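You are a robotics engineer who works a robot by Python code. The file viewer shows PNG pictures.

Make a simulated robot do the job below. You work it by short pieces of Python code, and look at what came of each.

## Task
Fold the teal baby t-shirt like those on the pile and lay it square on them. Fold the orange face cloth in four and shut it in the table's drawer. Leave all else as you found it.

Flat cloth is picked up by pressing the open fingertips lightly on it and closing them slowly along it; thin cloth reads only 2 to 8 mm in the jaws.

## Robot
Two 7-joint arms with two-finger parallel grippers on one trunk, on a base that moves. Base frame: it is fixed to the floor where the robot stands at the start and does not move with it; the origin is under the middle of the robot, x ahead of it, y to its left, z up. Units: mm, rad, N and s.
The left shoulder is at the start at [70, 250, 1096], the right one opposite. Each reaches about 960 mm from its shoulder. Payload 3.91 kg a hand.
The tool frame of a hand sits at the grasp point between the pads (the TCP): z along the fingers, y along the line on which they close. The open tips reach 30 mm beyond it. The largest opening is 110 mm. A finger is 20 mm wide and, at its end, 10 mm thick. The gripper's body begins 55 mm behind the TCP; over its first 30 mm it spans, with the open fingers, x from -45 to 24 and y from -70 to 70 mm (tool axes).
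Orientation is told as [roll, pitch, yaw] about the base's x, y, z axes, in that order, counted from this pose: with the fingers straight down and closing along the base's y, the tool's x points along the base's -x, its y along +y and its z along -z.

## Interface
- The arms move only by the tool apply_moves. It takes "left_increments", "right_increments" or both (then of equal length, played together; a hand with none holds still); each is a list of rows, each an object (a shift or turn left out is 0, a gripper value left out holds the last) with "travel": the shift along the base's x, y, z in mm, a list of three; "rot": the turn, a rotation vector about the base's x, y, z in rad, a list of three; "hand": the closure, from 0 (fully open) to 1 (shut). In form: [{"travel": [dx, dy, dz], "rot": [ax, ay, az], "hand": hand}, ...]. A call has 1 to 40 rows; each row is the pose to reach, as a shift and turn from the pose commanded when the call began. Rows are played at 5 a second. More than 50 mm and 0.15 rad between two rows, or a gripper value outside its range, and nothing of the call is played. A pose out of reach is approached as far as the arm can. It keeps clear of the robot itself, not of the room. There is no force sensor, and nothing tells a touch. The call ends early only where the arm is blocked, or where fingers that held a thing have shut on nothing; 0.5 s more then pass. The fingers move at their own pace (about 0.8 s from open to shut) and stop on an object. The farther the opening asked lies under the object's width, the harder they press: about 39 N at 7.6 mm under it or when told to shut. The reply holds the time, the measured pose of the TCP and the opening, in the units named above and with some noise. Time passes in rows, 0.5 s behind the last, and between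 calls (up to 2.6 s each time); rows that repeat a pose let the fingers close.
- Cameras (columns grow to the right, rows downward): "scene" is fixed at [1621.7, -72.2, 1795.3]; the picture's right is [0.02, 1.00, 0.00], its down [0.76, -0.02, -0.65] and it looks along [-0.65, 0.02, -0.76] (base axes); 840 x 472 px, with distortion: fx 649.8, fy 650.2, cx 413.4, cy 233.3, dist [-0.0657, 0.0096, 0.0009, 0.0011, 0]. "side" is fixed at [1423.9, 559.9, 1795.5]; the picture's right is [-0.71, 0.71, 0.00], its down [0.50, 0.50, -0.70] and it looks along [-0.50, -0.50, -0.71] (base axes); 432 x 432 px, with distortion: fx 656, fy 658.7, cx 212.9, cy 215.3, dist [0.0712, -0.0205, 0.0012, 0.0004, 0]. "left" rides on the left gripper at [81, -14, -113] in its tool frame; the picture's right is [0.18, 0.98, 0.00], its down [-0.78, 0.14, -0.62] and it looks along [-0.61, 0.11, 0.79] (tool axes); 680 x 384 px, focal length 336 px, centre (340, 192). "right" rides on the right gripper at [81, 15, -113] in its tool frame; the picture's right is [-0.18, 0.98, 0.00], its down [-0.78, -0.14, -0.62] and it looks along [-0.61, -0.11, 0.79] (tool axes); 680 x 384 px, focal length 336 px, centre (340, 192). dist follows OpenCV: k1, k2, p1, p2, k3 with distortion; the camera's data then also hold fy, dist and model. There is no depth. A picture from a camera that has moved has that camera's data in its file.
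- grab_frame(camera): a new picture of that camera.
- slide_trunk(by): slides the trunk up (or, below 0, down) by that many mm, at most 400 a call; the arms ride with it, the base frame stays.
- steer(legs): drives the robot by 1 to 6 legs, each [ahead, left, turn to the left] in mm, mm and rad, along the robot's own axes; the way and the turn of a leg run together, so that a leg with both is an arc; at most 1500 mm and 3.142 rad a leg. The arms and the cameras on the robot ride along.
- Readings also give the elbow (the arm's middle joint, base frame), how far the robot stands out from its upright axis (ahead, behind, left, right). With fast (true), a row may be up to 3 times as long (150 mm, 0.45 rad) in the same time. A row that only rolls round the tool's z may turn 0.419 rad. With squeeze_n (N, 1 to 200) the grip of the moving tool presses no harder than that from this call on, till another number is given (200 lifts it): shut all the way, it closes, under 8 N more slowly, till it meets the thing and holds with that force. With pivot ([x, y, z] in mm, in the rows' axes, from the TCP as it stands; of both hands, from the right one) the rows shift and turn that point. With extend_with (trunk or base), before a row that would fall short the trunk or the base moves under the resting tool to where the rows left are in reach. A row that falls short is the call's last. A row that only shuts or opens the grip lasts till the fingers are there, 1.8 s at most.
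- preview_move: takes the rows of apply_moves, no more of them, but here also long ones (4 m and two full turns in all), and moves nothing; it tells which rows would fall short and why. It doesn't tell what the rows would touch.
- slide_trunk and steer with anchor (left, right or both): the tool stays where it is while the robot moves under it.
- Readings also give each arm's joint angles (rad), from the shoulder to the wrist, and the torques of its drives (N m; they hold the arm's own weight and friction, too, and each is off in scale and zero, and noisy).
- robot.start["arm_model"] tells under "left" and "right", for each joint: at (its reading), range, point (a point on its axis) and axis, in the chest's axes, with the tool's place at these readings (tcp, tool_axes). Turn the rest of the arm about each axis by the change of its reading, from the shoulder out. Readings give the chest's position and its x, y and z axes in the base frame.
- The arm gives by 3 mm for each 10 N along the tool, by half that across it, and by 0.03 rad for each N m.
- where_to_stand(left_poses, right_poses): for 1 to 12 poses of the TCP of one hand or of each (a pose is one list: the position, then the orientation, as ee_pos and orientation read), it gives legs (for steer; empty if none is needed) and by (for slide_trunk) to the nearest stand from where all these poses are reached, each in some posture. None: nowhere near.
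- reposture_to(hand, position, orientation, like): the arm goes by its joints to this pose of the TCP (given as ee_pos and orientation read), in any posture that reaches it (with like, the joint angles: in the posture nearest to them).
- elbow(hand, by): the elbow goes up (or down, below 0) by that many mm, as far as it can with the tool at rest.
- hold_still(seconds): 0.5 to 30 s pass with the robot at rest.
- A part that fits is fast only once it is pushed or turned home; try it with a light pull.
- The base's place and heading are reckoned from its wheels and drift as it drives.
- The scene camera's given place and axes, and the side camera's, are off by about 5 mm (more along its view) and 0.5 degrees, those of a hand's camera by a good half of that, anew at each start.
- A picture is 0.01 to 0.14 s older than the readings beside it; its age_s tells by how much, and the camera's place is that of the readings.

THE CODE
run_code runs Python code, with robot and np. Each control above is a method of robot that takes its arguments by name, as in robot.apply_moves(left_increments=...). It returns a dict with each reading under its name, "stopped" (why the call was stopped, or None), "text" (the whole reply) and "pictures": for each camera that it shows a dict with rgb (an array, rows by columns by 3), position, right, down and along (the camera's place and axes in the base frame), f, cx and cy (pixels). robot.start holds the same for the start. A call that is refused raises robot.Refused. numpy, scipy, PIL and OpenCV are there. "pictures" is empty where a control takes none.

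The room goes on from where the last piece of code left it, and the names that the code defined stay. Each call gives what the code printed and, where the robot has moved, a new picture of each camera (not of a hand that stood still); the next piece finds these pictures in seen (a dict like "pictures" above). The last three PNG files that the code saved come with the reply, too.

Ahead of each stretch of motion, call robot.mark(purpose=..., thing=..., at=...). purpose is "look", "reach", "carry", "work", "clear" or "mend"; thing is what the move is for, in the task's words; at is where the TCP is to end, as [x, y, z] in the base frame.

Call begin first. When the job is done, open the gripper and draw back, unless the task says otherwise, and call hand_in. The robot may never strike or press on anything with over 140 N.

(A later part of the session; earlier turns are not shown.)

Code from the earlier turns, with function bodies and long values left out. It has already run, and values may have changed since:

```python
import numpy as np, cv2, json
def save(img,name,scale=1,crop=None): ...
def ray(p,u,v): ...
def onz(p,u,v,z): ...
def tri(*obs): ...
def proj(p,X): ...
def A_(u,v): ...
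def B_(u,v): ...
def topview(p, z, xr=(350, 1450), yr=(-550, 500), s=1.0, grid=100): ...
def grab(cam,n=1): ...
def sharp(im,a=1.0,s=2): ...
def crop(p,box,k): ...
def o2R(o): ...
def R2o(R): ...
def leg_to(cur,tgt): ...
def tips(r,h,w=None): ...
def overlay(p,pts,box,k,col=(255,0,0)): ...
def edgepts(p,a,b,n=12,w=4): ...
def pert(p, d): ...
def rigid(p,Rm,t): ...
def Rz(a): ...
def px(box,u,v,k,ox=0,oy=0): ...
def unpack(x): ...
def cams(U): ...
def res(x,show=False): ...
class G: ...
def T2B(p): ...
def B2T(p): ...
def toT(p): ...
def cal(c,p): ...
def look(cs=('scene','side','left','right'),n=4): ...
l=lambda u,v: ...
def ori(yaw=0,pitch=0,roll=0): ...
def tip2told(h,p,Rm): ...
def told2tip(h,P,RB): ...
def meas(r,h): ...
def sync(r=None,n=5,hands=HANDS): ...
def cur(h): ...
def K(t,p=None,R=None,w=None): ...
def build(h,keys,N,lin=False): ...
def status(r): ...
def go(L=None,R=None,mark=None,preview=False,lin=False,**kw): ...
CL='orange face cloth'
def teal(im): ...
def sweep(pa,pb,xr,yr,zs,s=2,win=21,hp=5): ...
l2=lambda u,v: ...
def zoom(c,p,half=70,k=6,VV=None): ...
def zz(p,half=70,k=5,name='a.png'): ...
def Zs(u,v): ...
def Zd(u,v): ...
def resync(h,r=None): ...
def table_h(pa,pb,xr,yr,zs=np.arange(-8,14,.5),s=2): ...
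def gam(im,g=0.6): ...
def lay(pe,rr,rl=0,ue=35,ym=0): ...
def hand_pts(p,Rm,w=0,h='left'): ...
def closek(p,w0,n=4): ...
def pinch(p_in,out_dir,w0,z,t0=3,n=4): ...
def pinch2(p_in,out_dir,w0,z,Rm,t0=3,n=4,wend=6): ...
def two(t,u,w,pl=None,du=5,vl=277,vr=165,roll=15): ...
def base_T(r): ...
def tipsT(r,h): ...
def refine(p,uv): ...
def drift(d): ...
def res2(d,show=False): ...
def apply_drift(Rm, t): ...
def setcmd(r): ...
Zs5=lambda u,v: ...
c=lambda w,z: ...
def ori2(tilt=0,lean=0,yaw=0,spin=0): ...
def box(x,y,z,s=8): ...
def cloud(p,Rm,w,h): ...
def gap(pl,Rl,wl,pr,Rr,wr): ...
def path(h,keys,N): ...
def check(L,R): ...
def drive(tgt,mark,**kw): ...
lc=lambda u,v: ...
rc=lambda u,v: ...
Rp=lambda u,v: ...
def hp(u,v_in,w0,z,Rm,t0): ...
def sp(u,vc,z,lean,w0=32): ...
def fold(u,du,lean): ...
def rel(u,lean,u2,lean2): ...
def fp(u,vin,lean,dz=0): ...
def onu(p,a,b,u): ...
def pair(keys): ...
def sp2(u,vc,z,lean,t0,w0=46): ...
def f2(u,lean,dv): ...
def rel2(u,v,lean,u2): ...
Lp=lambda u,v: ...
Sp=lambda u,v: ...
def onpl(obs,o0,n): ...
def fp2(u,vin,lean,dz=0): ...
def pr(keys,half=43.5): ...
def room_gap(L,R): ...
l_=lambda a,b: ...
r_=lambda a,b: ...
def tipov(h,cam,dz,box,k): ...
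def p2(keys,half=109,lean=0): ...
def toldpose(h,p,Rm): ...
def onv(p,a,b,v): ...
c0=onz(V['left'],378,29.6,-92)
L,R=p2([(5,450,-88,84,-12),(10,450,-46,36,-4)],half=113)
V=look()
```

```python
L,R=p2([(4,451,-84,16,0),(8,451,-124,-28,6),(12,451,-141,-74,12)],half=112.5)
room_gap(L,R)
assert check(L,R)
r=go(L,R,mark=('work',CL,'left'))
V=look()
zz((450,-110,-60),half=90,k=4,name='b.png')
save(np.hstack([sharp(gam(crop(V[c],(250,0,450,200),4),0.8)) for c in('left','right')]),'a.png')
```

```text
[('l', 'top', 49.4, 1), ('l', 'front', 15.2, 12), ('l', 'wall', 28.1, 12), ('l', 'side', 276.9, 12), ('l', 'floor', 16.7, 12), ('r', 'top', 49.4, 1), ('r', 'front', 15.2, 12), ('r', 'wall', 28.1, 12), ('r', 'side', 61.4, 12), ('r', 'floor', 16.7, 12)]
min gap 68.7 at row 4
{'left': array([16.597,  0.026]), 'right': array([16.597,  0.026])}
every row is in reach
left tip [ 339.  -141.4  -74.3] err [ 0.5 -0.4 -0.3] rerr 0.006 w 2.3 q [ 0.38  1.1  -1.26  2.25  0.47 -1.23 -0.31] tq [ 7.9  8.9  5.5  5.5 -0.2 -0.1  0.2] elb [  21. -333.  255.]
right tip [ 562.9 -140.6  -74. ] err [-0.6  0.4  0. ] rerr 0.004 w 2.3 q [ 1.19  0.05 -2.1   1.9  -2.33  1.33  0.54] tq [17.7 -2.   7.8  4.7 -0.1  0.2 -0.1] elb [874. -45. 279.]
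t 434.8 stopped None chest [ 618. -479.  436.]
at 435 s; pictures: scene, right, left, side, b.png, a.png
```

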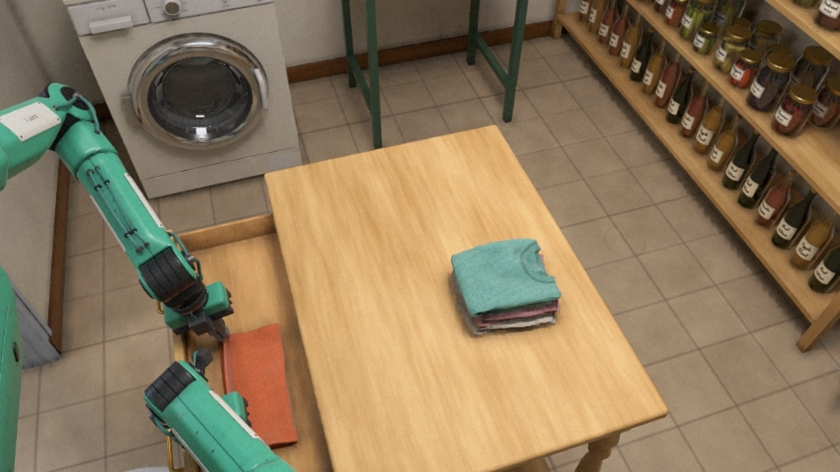

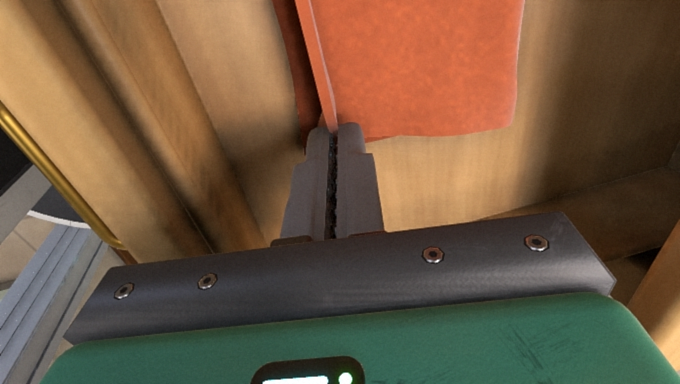

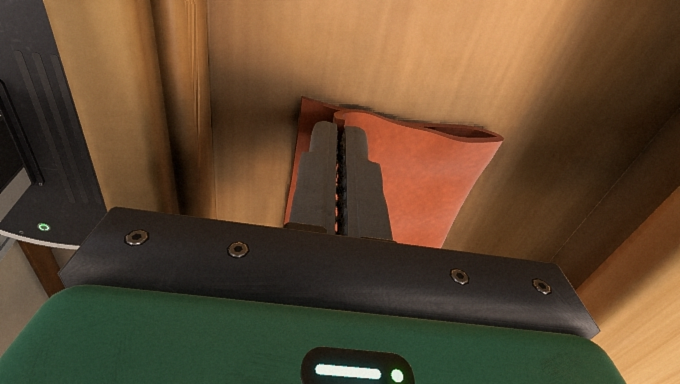

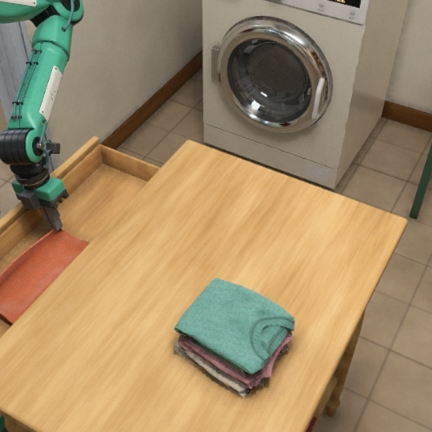

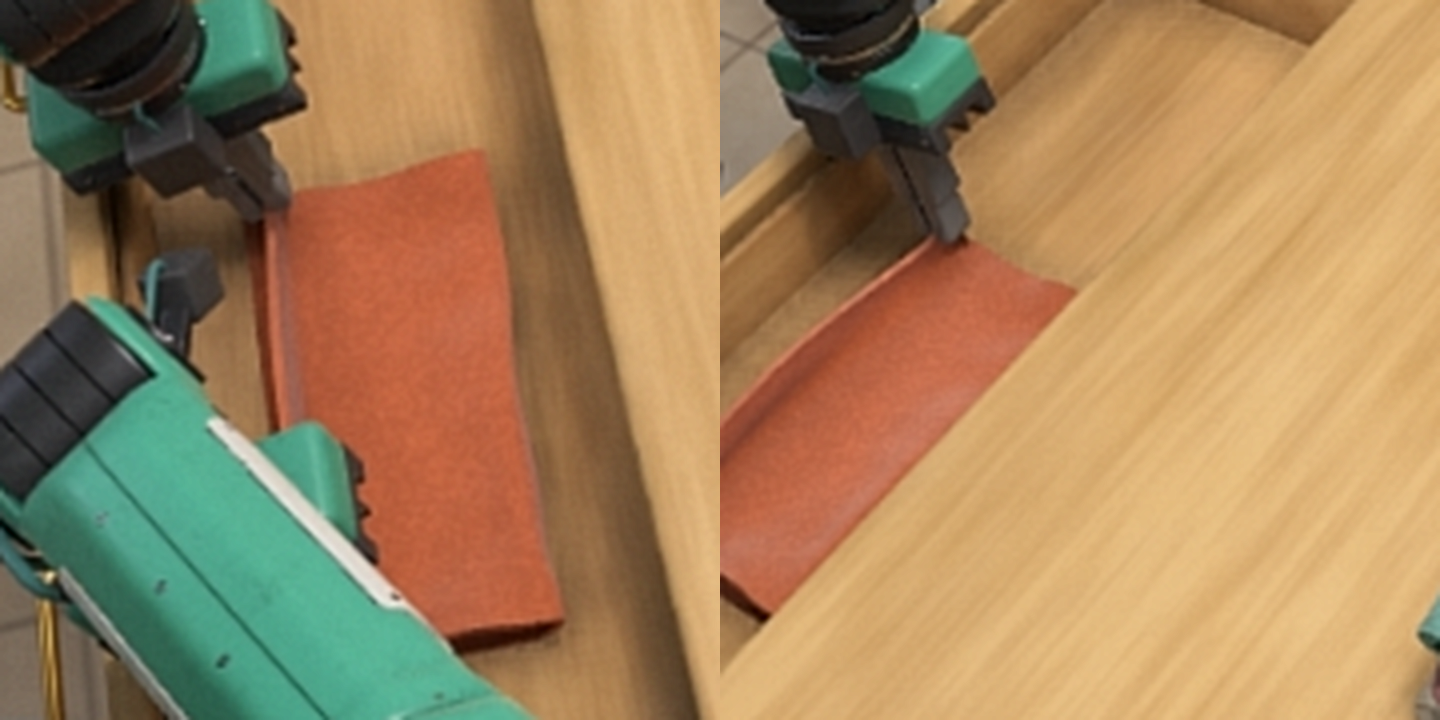

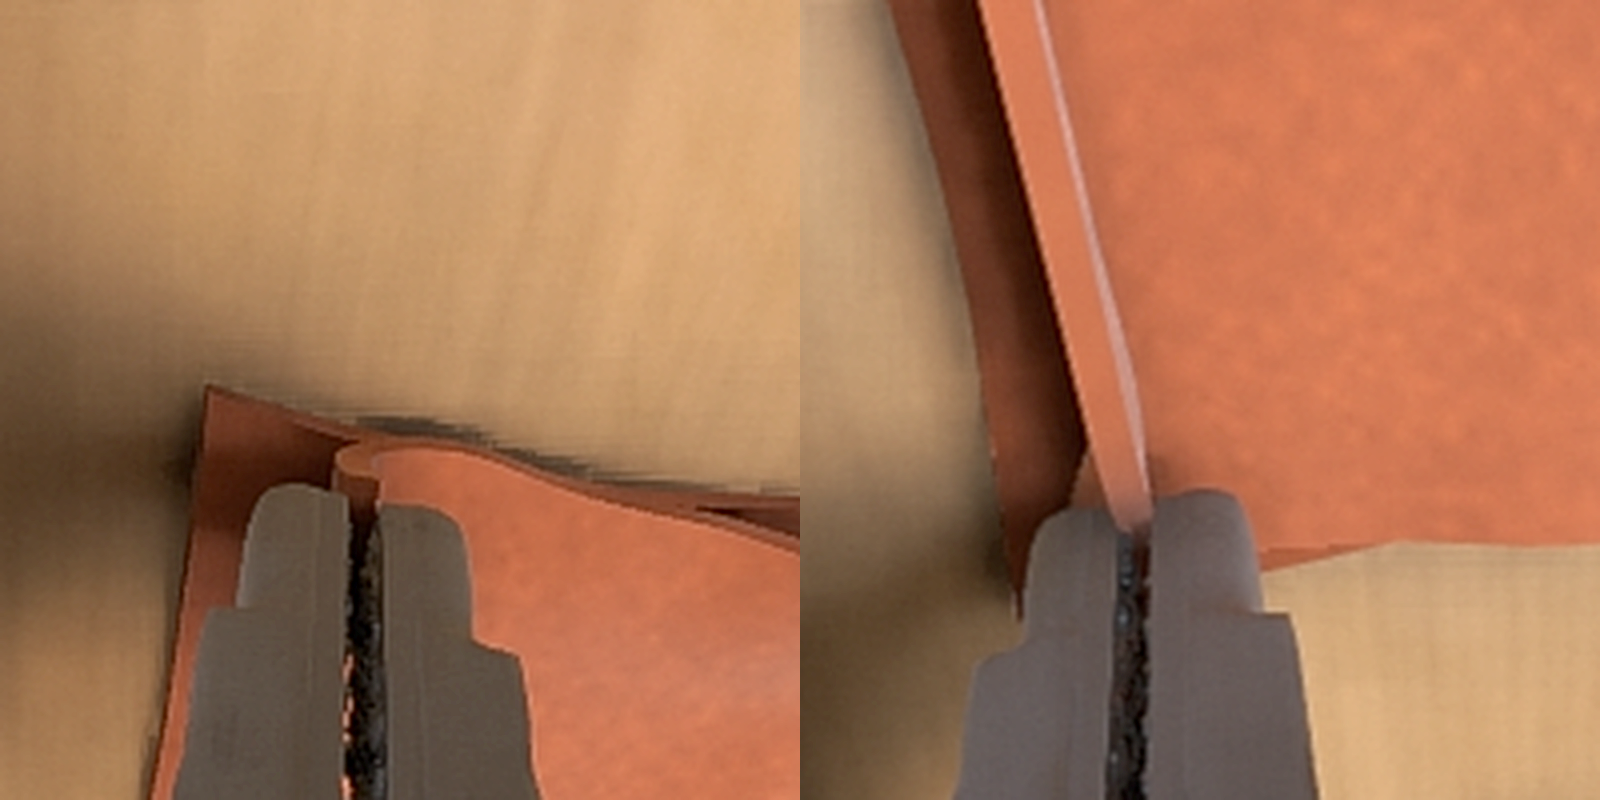

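```python
print('low left corner',onz(V['left'],302,96,-92).round(1),tri((V['left'],302,96),Zs(247,205)))
print('fold left',tri((V['left'],503,138),Zs(484,150)),onz(V['left'],503,138,-86).round(1))
print('fold right',tri((V['right'],512,125),Zs(564,622)),onz(V['right'],512,125,-86).round(1))
print('fold mid',onz(*Zs(520,400),-86).round(1),onz(V['right'],524,5,-86).round(1))
print('low right corner',onz(V['right'],303.5,155,-92).round(1),'mid',onz(V['right'],272,0,-92).round(1))
```

```text
low left corner [ 325.1 -158.   -92. ] (array([ 326.3, -157.1,  -95.2]), [0.3, 0.3])
fold left (array([336.1, -38.9, -84.6]), [0.6, 0.6]) [336.6 -36.9 -86. ]
fold right (array([585.4, -46.2, -81.6]), [2.2, 2.2]) [587.4 -40.8 -86. ]
fold mid [474.5 -47.  -86. ] [525.7 -43.6 -86. ]
low right corner [ 574.7 -158.7  -92. ] mid [ 501.2 -153.2  -92. ]
at 435 s; pictures: none, as the robot has not moved
```

```python
def rel3(u,u2,v2,yaw,roll):
    return [K(1,(u,-141,-74),w=0),K(3,(u,-143,-74),w=22),K(6,(u,-151,-48),ori(yaw*0.1,0,8)),K(11,((u+u2)/2,(v2-151)/2,-22)),K(19,(u2,v2,-55),ori(yaw,0,roll),34)]
def f2(keys,yl,vl,rl,yr,vr,rr):
    return ([K(t,(u,vl,w),None if p is None else ori(yl,p,rl)) for t,u,w,p in keys],[K(t,(u,vr,w),None if p is None else ori(yr,p,rr)) for t,u,w,p in keys])
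# from the left end
La=rel3(338.5,330,-146,90,8);Ra=rel3(563.5,332,-54,-90,-8)
a,b=f2([(22,340,-92,None),(30,450,35,0),(38,558,-72,18)],90,-146,8,-90,-54,-8)
room_gap(La+a,Ra+b);print(check(La+a,Ra+b))
Lb=rel3(338.5,574,-54,-90,-8);Rb=rel3(563.5,572,-146,90,8)
a,b=f2([(22,562,-92,None),(30,450,35,0),(38,345,-72,-25)],-90,-54,-8,90,-146,8)
room_gap(Lb+a,Rb+b);print(check(Lb+a,Rb+b))
```

```text
[('l', 'top', 87.3, 3), ('l', 'front', 16.1, 1), ('l', 'wall', 16.6, 5), ('l', 'side', 15.5, 38), ('l', 'floor', 0.0, 22), ('r', 'top', 16.2, 22), ('r', 'front', 16.1, 1), ('r', 'wall', 16.6, 5), ('r', 'side', 15.5, 38), ('r', 'floor', 0.0, 22)]
min gap 0.8 at row 13
{'left': array([28.504,  0.109]), 'right': array([33.521,  0.11 ])}
right hand would fall short: row 16, 17, 18, 19, 20, 21, 22, 23, 24 (row 16: the arm would meet the robot's body; short by 5.0 mm and 0.035 rad; another posture of the arm reaches the last pose; with extend_with the robot looks for a place from which the rows are in reach)
False
[('l', 'top', 16.2, 22), ('l', 'front', 16.1, 1), ('l', 'wall', 16.6, 5), ('l', 'side', 32.7, 22), ('l', 'floor', 0.0, 22), ('r', 'top', 87.3, 3), ('r', 'front', 16.1, 1), ('r', 'wall', 16.6, 5), ('r', 'side', 32.7, 22), ('r', 'floor', 0.0, 22)]
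min gap 1.0 at row 14
{'left': array([33.514,  0.11 ]), 'right': array([28.722,  0.109])}
right hand would fall short: row 34, 35, 36, 37, 38 (row 34: the arm would meet the robot's body; short by 23.0 mm and 0.052 rad; no clear posture reaches the last pose from here; it does with the base 0.0 mm ahead and 100.0 to the left and the trunk moved by -300.0; with extend_with the robot looks for a place from which the rows are in reach)
False
at 435 s; pictures: scene, side
```

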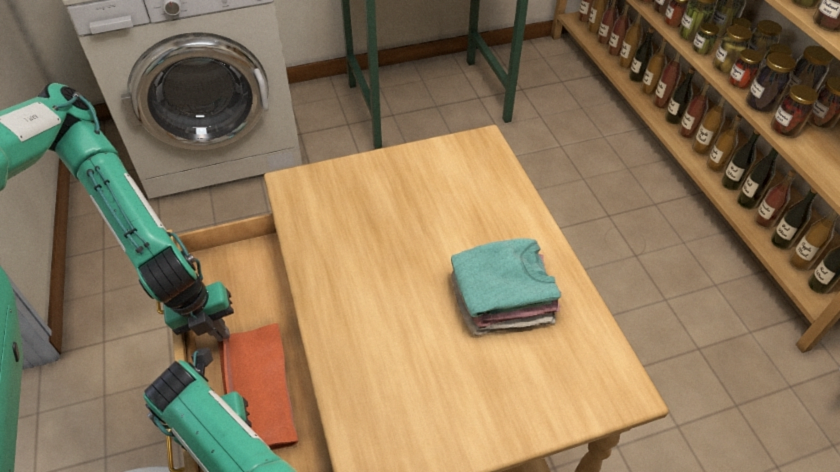

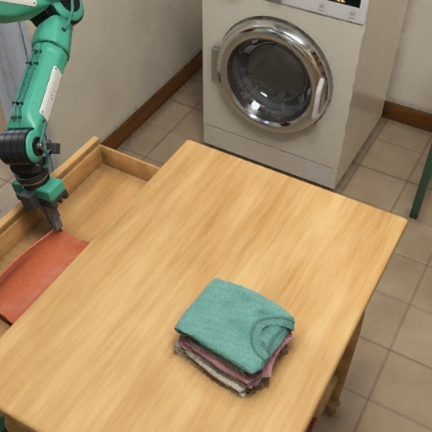

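```python
La=[K(1,(338.5,-141,-74),w=0),K(3,(338.5,-143,-74),w=22),K(6,(338.5,-151,-48),ori(8,0,8)),K(12,(355,-150,-32)),K(16,None,ori(90,0,8)),K(20,(410,-146,-42),w=36)]
Ra=[K(1,(563.5,-141,-74),w=0),K(3,(563.5,-143,-74),w=22),K(6,(563.5,-151,-48),ori(-8,0,8)),K(12,(535,-80,-28)),K(16,(470,-55,-33),ori(-90,0,-8)),K(20,(412,-54,-42),w=36)]
room_gap(La,Ra);ok=check(La,Ra);print(ok)
```

```text
[('l', 'top', 87.5, 3), ('l', 'front', 16.1, 1), ('l', 'wall', 16.7, 5), ('l', 'side', 191.2, 20), ('l', 'floor', 15.1, 3), ('r', 'top', 36.4, 20), ('r', 'front', 16.1, 1), ('r', 'wall', 16.7, 5), ('r', 'side', 62.0, 1), ('r', 'floor', 15.1, 3)]
min gap 22.7 at row 19
{'left': array([12.041,  0.143]), 'right': array([19.86 ,  0.145])}
every row is in reach
True
at 435 s; pictures: scene, side
```

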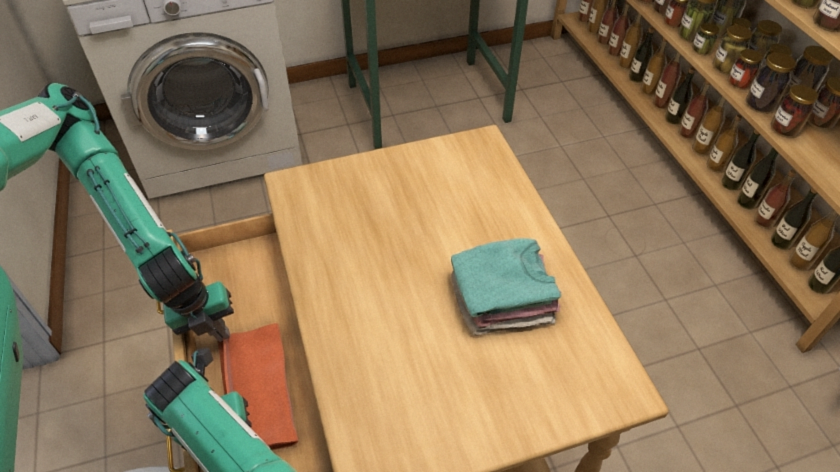

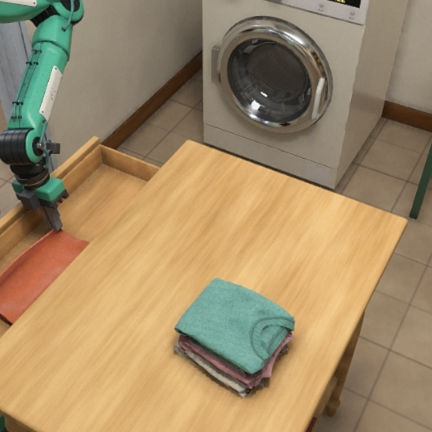

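```python
r=go(La[:3],Ra[:3],mark=('clear',CL,'left'))
V=look()
save(np.hstack([sharp(gam(crop(V[c],(250,0,550,200),2),0.8)) for c in('left','right')]),'a.png')
zz((450,-110,-60),half=90,k=4,name='b.png')
```

```text
left tip [ 339.3 -151.2  -48.3] err [ 0.8 -0.2 -0.3] rerr 0.004 w 22.3 q [ 0.39  1.13 -1.21  2.3   0.59 -1.3  -0.21] tq [ 7.8  9.2  6.   5.3 -0.2 -0.1  0.2] elb [  17. -333.  265.]
right tip [ 563.4 -150.8  -47.7] err [-0.1  0.2  0.3] rerr 0.004 w 22.5 q [ 1.19  0.09 -2.02  1.95 -2.24  1.37  0.62] tq [17.2 -2.9  7.9  4.6 -0.2  0.1 -0. ] elb [887. -44. 280.]
t 436.5 stopped None chest [ 618. -479.  436.]
at 436 s; pictures: scene, right, left, side, a.png, b.png
```

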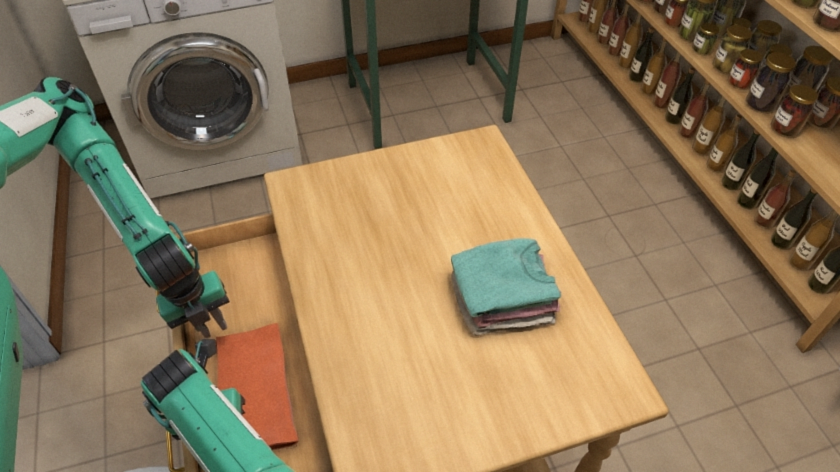

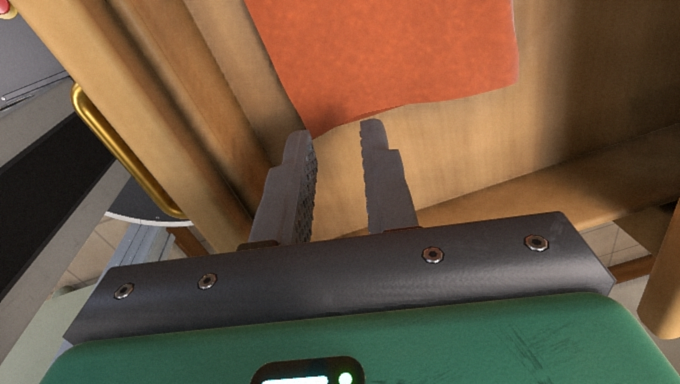

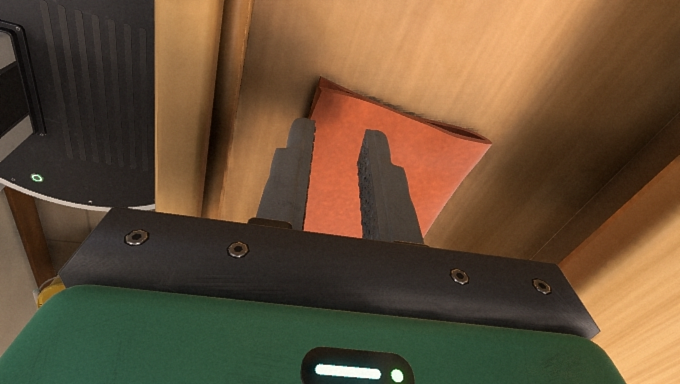

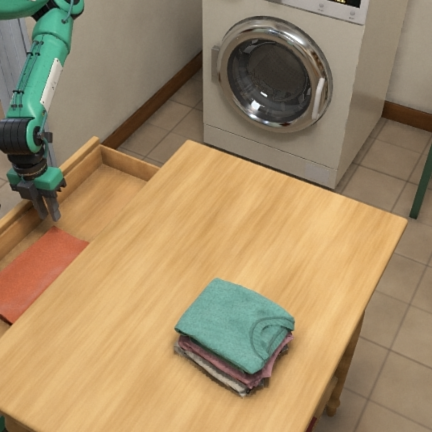

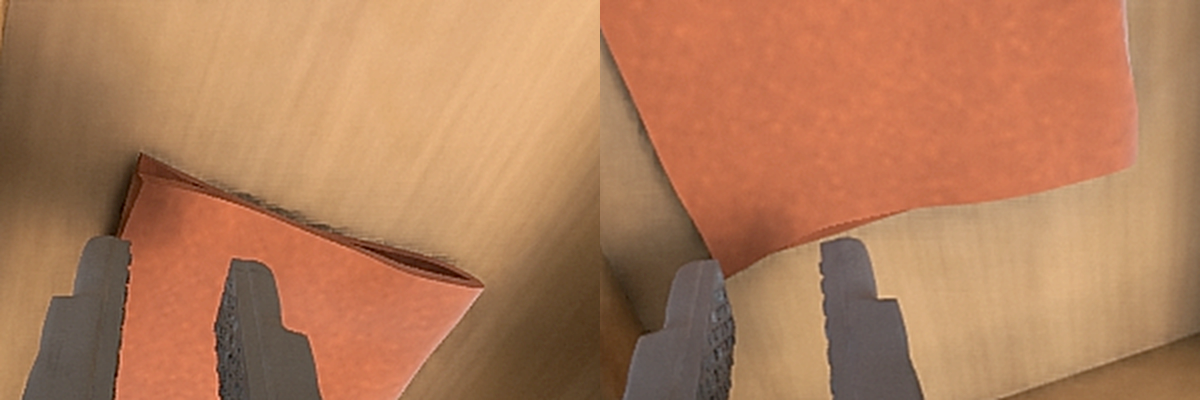

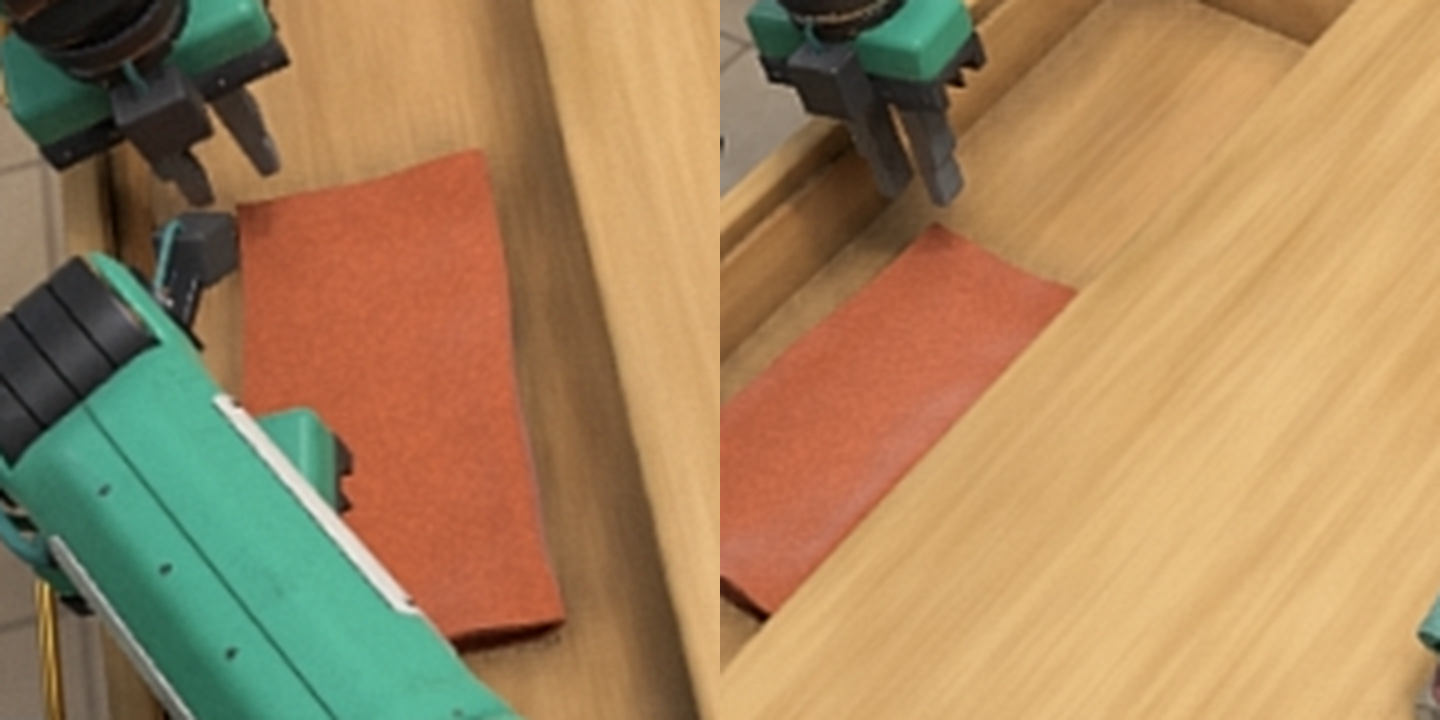

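```python
La=[K(6,(355,-150,-34)),K(10,None,ori(90,0,8)),K(14,(410,-145,-42),w=38)]
Ra=[K(6,(535,-82,-30)),K(10,(470,-57,-34),ori(-90,0,-8)),K(14,(415,-55,-42),w=38)]
room_gap(La,Ra)
assert check(La,Ra)
r=go(La,Ra,mark=('reach',CL,'left'))
b=base_T(G.r);print(b)
r=drive((b[0]-80,b[1],b[2]),('reach',CL))
V=look()
save(np.hstack([tipov(h,h,-91,(200,0,480,220),3) for h in('left','right')]),'a.png')
```

```text
[('l', 'top', 98.2, 1), ('l', 'front', 27.2, 2), ('l', 'wall', 17.5, 1), ('l', 'side', 191.2, 14), ('l', 'floor', 42.6, 1), ('r', 'top', 37.4, 14), ('r', 'front', 32.2, 1), ('r', 'wall', 22.0, 1), ('r', 'side', 81.7, 1), ('r', 'floor', 43.6, 1)]
min gap 21.0 at row 13
{'left': array([9.589, 0.143]), 'right': array([19.859,  0.145])}
every row is in reach
left tip [ 410.7 -145.   -42.1] err [ 0.7  0.  -0.1] rerr 0.006 w 38.4 q [ 0.23  0.85 -0.99  2.3   0.5  -1.57  1.15] tq [ 8.2  6.3  4.8  5.7 -0.   0.1  0.3] elb [  81. -338.  170.]
right tip [415.  -55.3 -41.5] err [-0.  -0.3  0.5] rerr 0.002 w 38.9 q [ 1.02 -0.19 -1.62  1.24 -1.96  1.47  1.46] tq [19.1 -7.6  7.9  4.8  0.1 -0.   0. ] elb [776. -81. 233.]
t 439.9 stopped None chest [ 618. -479.  436.]
[ 619.2243 -479.7635    1.5682]
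left tip [ 330.9 -144.1  -41.8] err [0. 0. 0.] rerr 0.0 w 38.4 q [ 0.23  0.85 -1.    2.3   0.5  -1.58  1.15] tq [ 8.2  6.6  5.4  5.7 -0.1  0.1  0.2] elb [   0. -336.  169.]
right tip [335.7 -54.6 -41.6] err [0. 0. 0.] rerr 0.0 w 38.9 q [ 1.02 -0.19 -1.62  1.24 -1.96  1.47  1.46] tq [19.6 -7.7  8.   4.7  0.   0.  -0. ] elb [696. -81. 233.]
t 441.6 stopped None chest [ 538. -478.  436.]
base [ 539.2396 -480.5606    1.5682] None
at 442 s; pictures: scene, right, left, side, a.png
```

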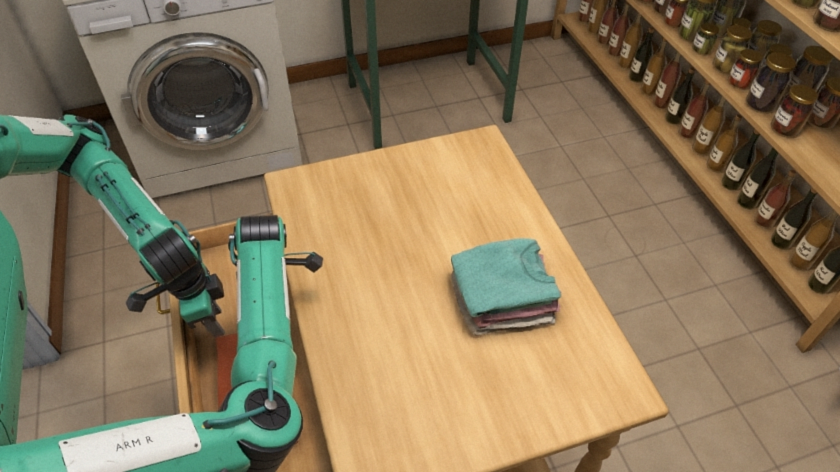

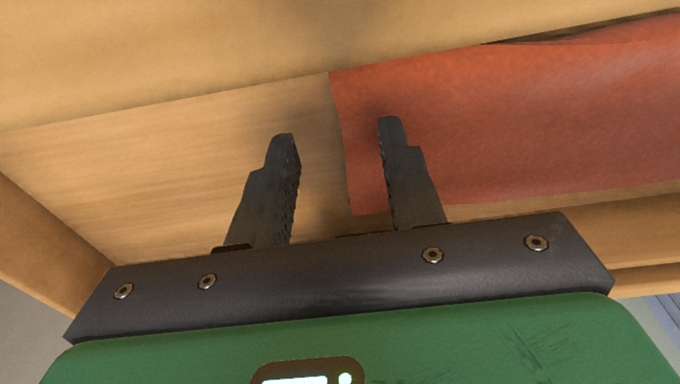

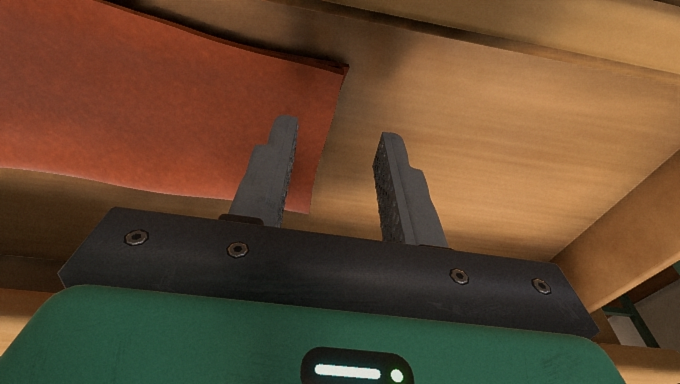

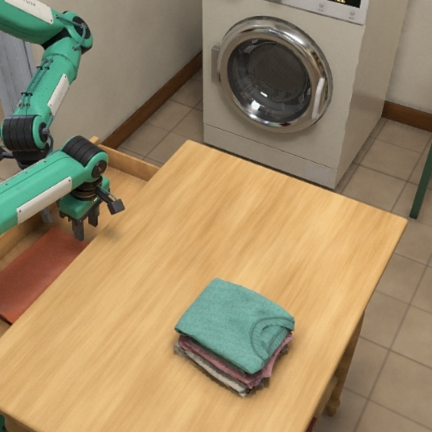

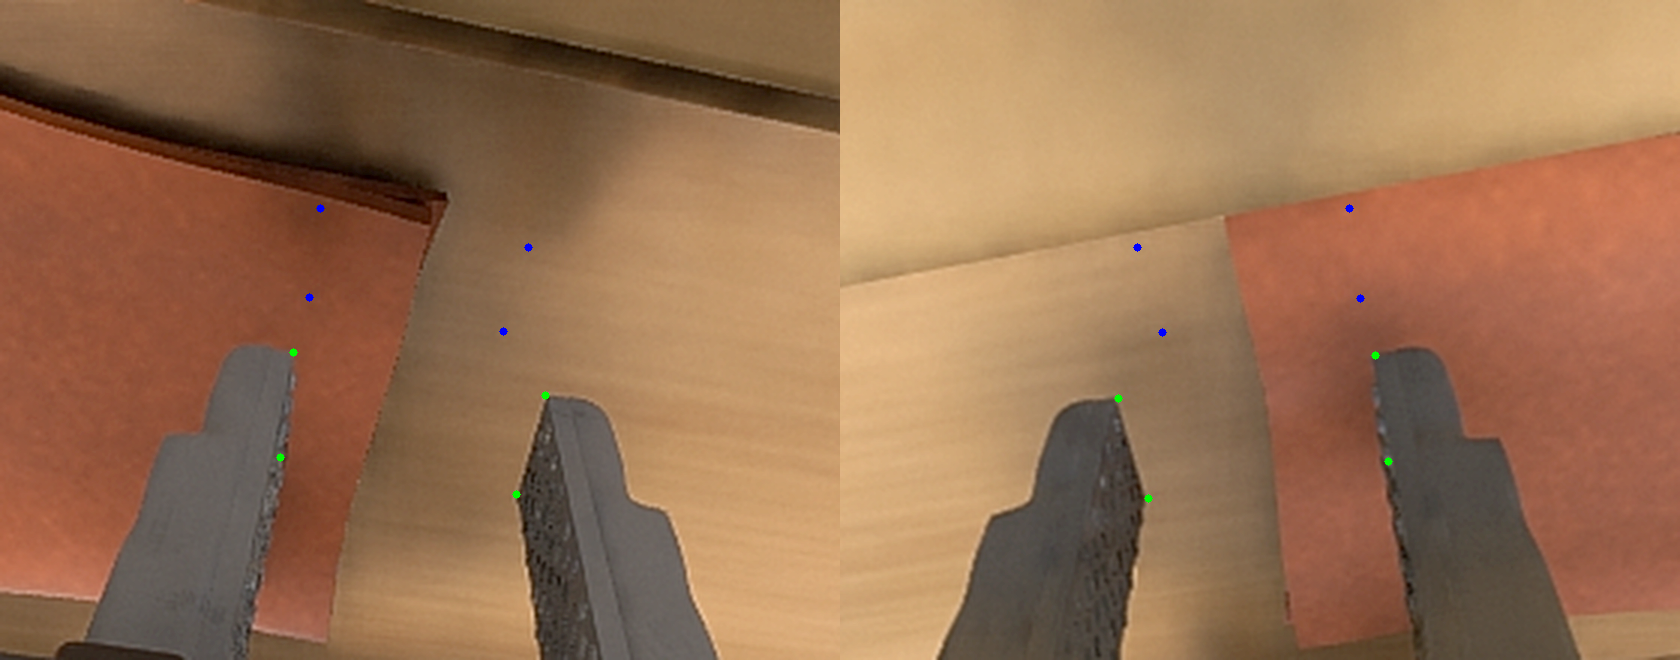

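```python
ql=lambda a,b,z:onz(V['left'],200+(a+.5)/3-.5,(b+.5)/3-.5,z).round(1)
qr=lambda a,b,z:onz(V['right'],200+(a-840+.5)/3-.5,(b+.5)/3-.5,z).round(1)
print('L: low corner',ql(448,200,-91),'top corner',ql(429,224,-86),'edge',ql(405,330,-88),ql(355,490,-88),'fold end',ql(327,640,-84),'near edge',ql(200,165,-87))
print('R: edge',qr(1227,217,-85),qr(1262,380,-86),qr(1285,590,-88),'corner',qr(1297,648,-86))
print('table edge',qr(1227,217,0),qr(860,282,0),qr(1670,132,0))
print('wall foot',ql(600,82,-93),ql(300,18,-93))
```

```text
L: low corner [ 327.8 -159.7  -91. ] top corner [ 330.7 -156.9  -86. ] edge [ 331.  -132.9  -88. ] [334.9 -89.  -88. ] fold end [335.1 -39.4 -84. ] near edge [ 372.4 -159.3  -87. ]
R: edge [334.1 -39.7 -85. ] [333.8 -75.9 -86. ] [ 327.9 -140.8  -88. ] corner [ 327.6 -161.5  -86. ]
table edge [342.7   1.2   0. ] [307.5   1.5   0. ] [381.6   1.4   0. ]
wall foot [ 306.3 -184.3  -93. ] [ 357.9 -184.4  -93. ]
at 442 s; pictures: none, as the robot has not moved
```

```python
L=pinch2((351,-145),(-1,0),35,-92.8,ori(90,-6,8),t0=5,n=5)
R=pinch2((355,-55),(-1,0),35,-93.3,ori(-90,-6,-8),t0=5,n=5)
room_gap(L,R)
assert check(L,R)
r=go(L,R,mark=('reach',CL,'left'))
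V=look(('left','right'))
save(np.hstack([sharp(gam(crop(V[c],(240,20,440,200),4),0.7)) for c in('left','right')]),'a.png')
```

```text
[('l', 'top', 109.9, 4), ('l', 'front', 32.4, 5), ('l', 'wall', 22.5, 5), ('l', 'side', 249.6, 10), ('l', 'floor', 0.0, 5), ('r', 'top', 17.0, 6), ('r', 'front', 123.0, 7), ('r', 'wall', 112.0, 7), ('r', 'side', 245.6, 10), ('r', 'floor', 0.0, 5)]
min gap 20.3 at row 1
{'left': array([15.124,  0.021]), 'right': array([15.333,  0.021])}
every row is in reach
left tip [ 348.1 -144.   -90.2] err [-0.9  1.   2.6] rerr 0.008 w 6.2 q [ 0.16  0.84 -1.    2.19  0.48 -1.36  1.11] tq [ 5.9  6.4  2.1  4.6  0.4 -0.   0.2] elb [   4. -354.  161.]
right tip [349.6 -55.5 -89.6] err [-3.4 -0.5  3.7] rerr 0.007 w 7.1 q [ 0.98 -0.24 -1.69  1.1  -1.98  1.47  1.4 ] tq [17.  -2.7  4.6  2.  -0.6  0.6 -0. ] elb [679. -94. 221.]
t 443.9 stopped None chest [ 537. -479.  436.]
at 444 s; pictures: scene, right, left, side, a.png
```

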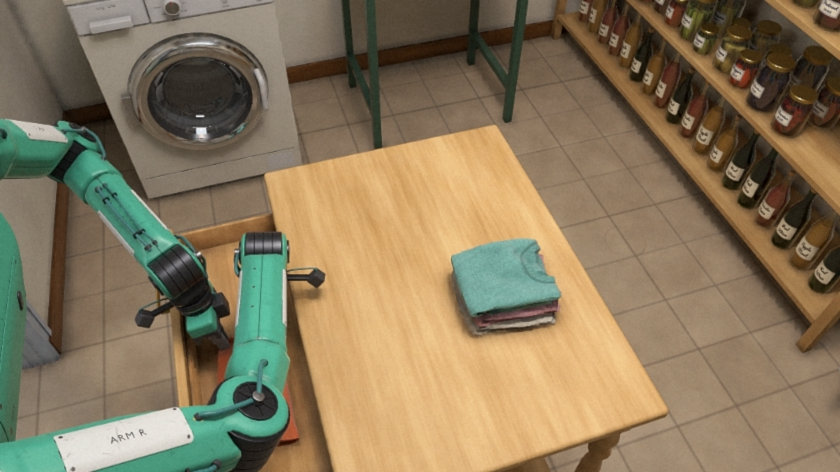

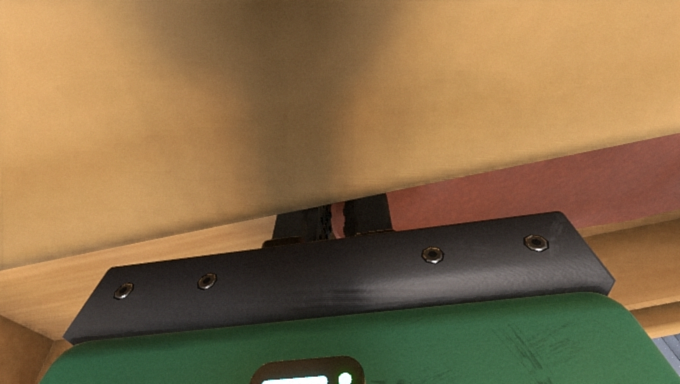

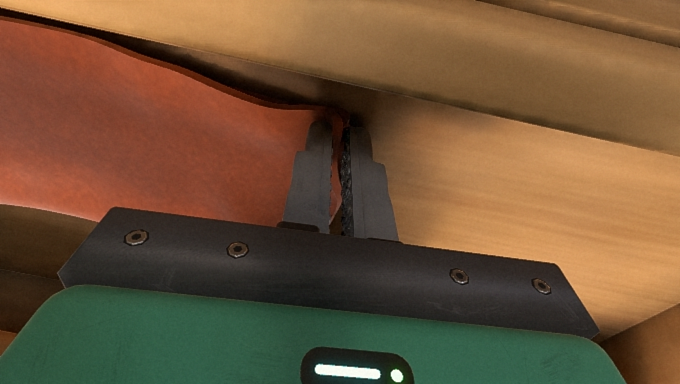

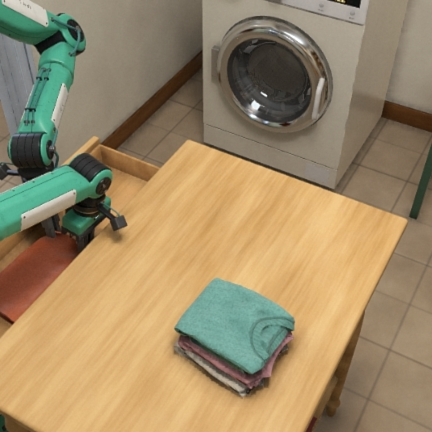

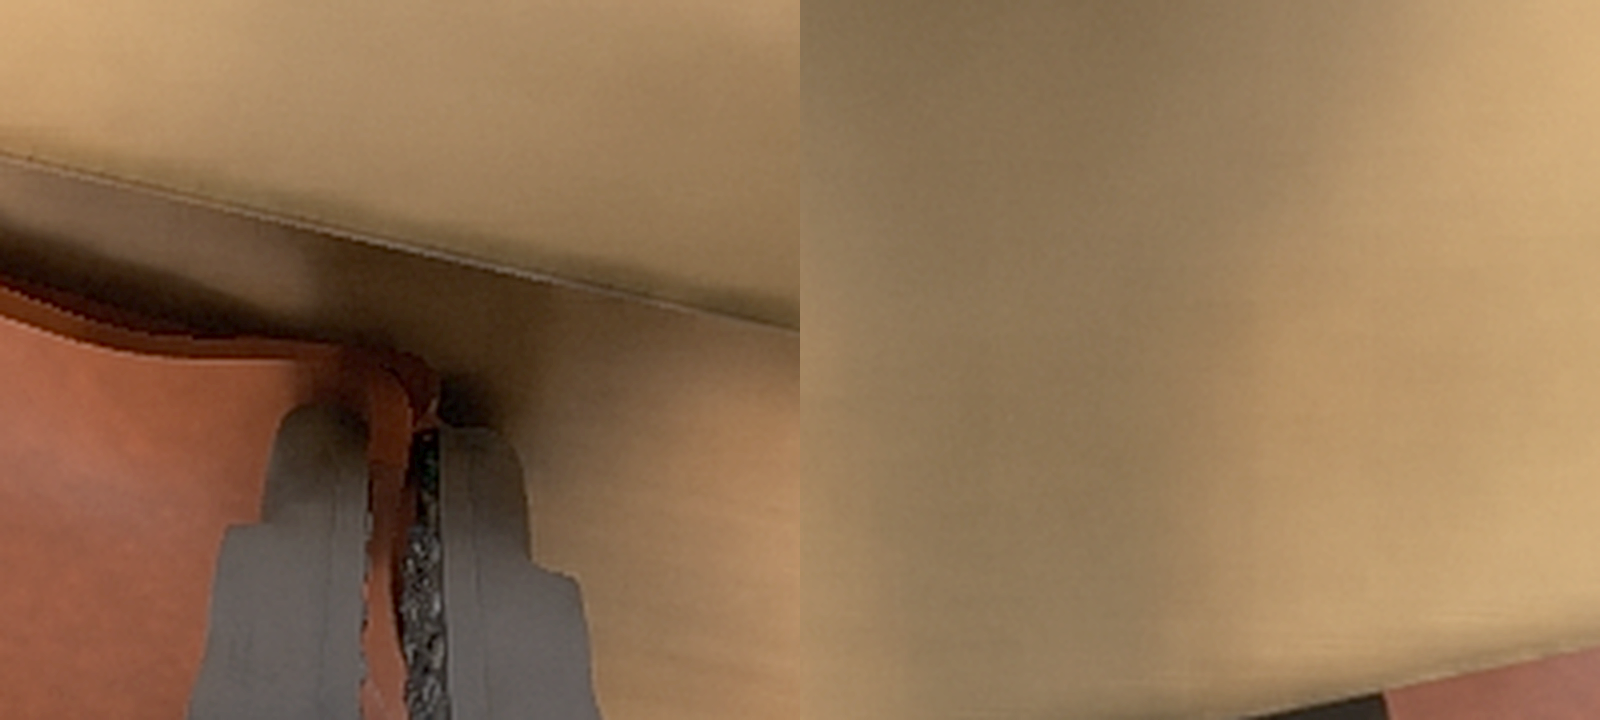

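```python
def f3(keys,vl=-145,vr=-55,du=4):
    return ([K(t,(u-du/2,vl,w),None if p is None else ori(90,p,8)) for t,u,w,p in keys],[K(t,(u+du/2,vr,w),None if p is None else ori(-90,p,-8)) for t,u,w,p in keys])
L,R=f3([(3,357,-62,None),(6,381,-18,None),(10,432,16,-3)])
room_gap(L,R)
assert check(L,R)
r=go(L,R,mark=('work',CL,'left'))
V=look()
save(np.hstack([sharp(gam(crop(V[c],(140,0,540,220),2),0.7)) for c in('left','right')]),'a.png')
```

```text
[('l', 'top', 110.0, 1), ('l', 'front', 33.2, 1), ('l', 'wall', 25.7, 1), ('l', 'side', 209.0, 10), ('l', 'floor', 3.0, 1), ('r', 'top', 17.7, 1), ('r', 'front', 123.9, 1), ('r', 'wall', 113.5, 1), ('r', 'side', 206.0, 10), ('r', 'floor', 2.6, 1)]
min gap 20.4 at row 1
{'left': array([20.325,  0.005]), 'right': array([20.325,  0.005])}
every row is in reach
left tip [ 429.6 -145.    16.3] err [-0.4 -0.   0.3] rerr 0.007 w 4.4 q [ 0.34  0.58 -1.03  2.35  0.51 -1.85  1.25] tq [ 9.7  3.4  4.   5.4 -0.1  0.2  0.3] elb [  86. -285.  115.]
right tip [433.9 -55.3  16.1] err [-0.1 -0.3  0.1] rerr 0.005 w 3.5 q [ 1.11  0.04 -1.59  1.59 -1.9   1.59  1.55] tq [20.2 -4.4  8.9  4.3  0.1  0.1 -0. ] elb [789. -55. 257.]
t 446.5 stopped None chest [ 538. -478.  436.]
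at 447 s; pictures: scene, right, left, side, a.png
```

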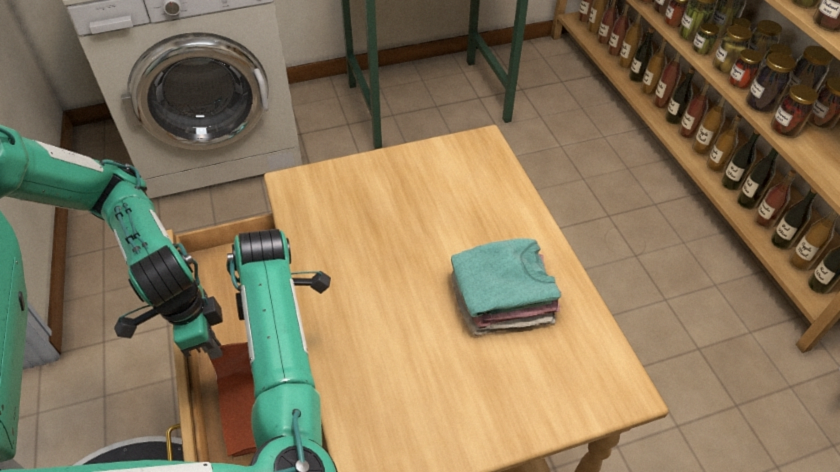

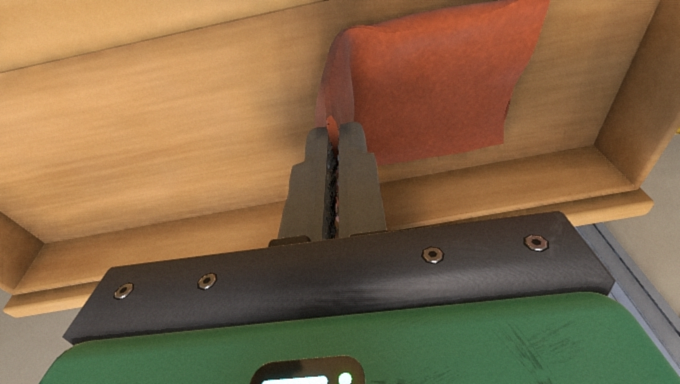

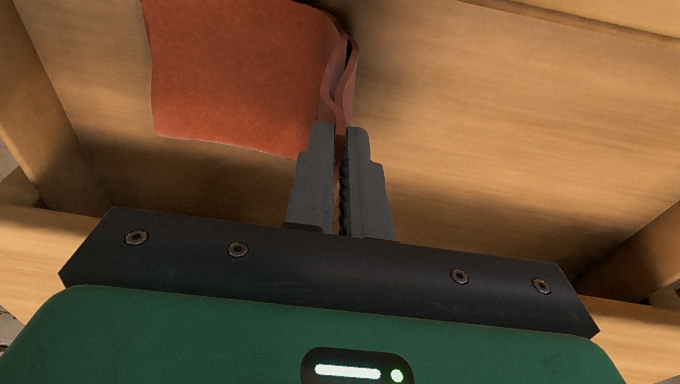

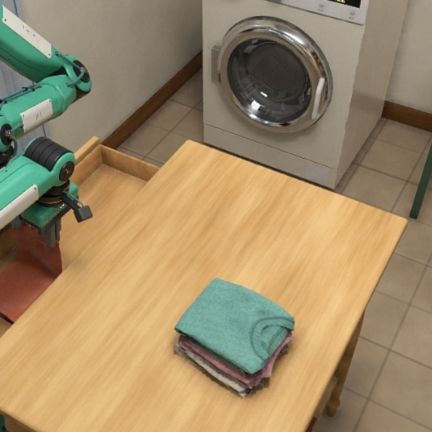

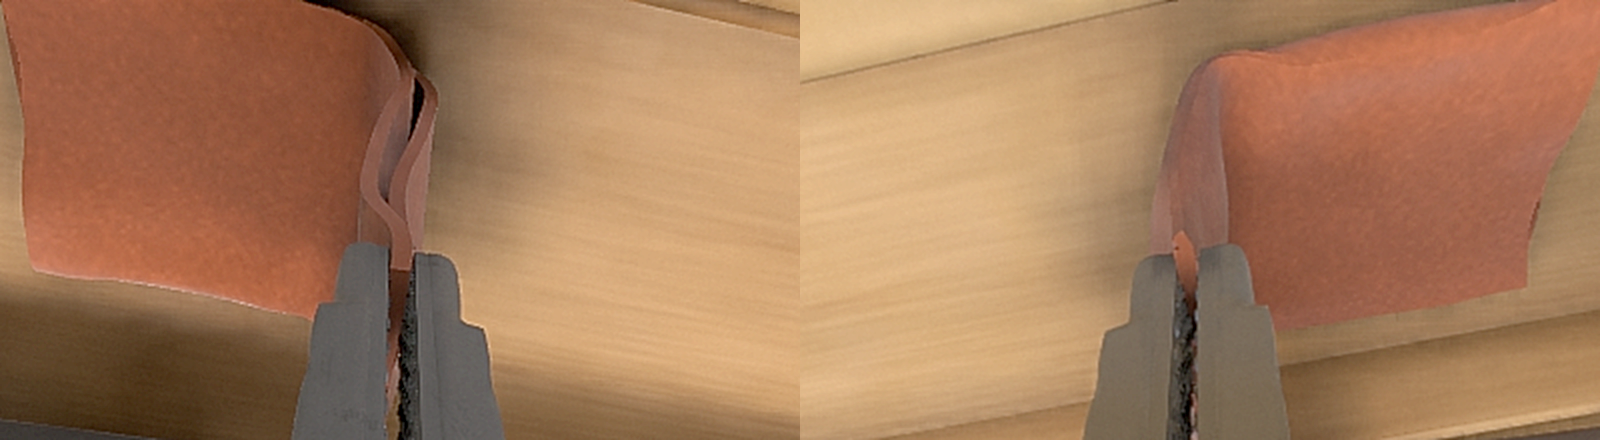

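```python
print('far corner',onz(V['left'],156,134,-84).round(1),'edge',onz(V['left'],151,65,-87).round(1),onz(V['left'],143,2,-87).round(1))
print('near corner',onz(V['right'],503,143,-87).round(1),'edge',onz(V['right'],509,100,-88).round(1),onz(V['right'],549,2,-85).round(1))
print('near edge',onz(V['right'],440,153,-87).round(1),onz(V['right'],382,164,-87).round(1),onz(V['left'],300,3,-88).round(1))
print('far edge',onz(V['left'],220,143,-84).round(1),onz(V['left'],295,158,-84).round(1))
print(tri((V['right'],503,143),(V['scene'],229,458)))
save(sharp(gam(crop(V['left'],(290,10,400,170),7),0.7)),'a.png')
```

```text
far corner [581.3 -41.9 -84. ] edge [ 573.1 -105.7  -87. ] [ 568.7 -150.2  -87. ]
near corner [ 571.8 -167.3  -87. ] edge [ 569.7 -123.4  -88. ] [581.3 -51.7 -85. ]
near edge [ 515.2 -165.4  -87. ] [ 462.  -165.8  -87. ] [ 466.3 -169.8  -88. ]
far edge [525.3 -45.1 -84. ] [458.5 -43.9 -84. ]
(array([ 575.6, -169.7,  -92.4]), [2.3, 2.3])
at 447 s; pictures: a.png
```

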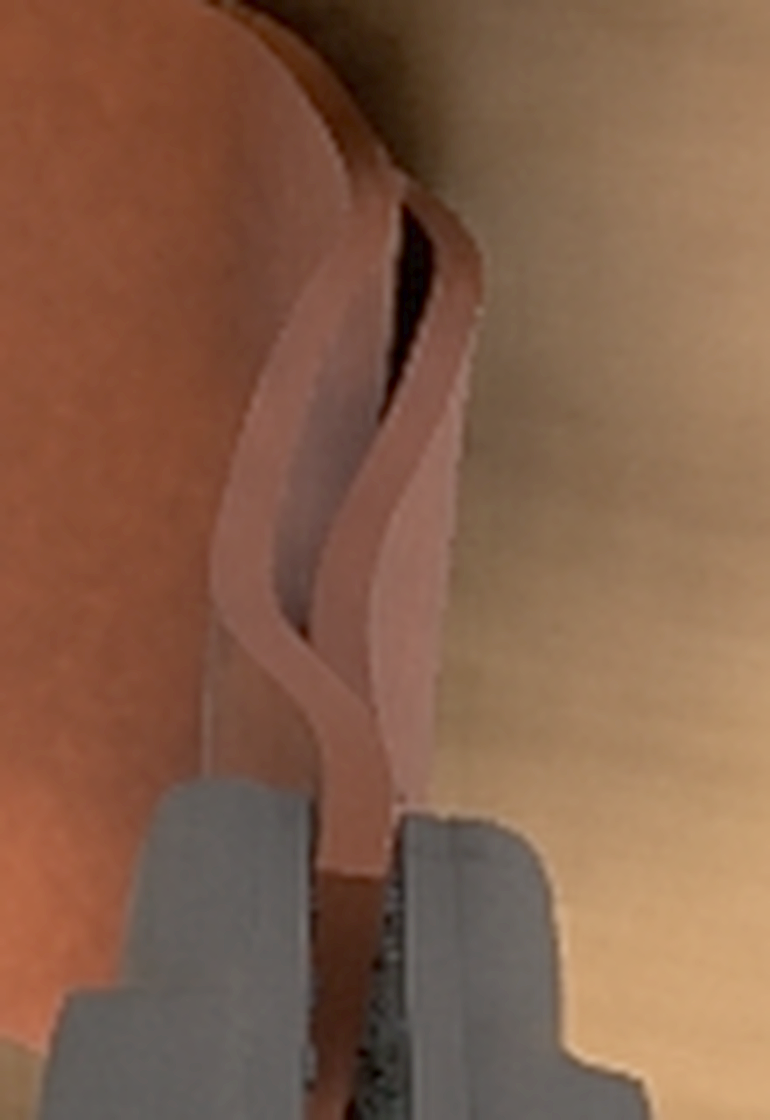

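```python
V=look(n=8)
save(np.hstack([sharp(gam(crop(V['scene'],(185,320,265,400),9),0.6)),sharp(gam(crop(V['right'],(295,90,375,170),9),0.7))]),'a.png')
save(sharp(gam(crop(V['left'],(310,90,370,240),7),0.6)),'b.png')
print(robot.hold_still.__doc__ if hasattr(robot.hold_still,'__doc__') else '')
```

```text
None
at 447 s; pictures: a.png, b.png
```

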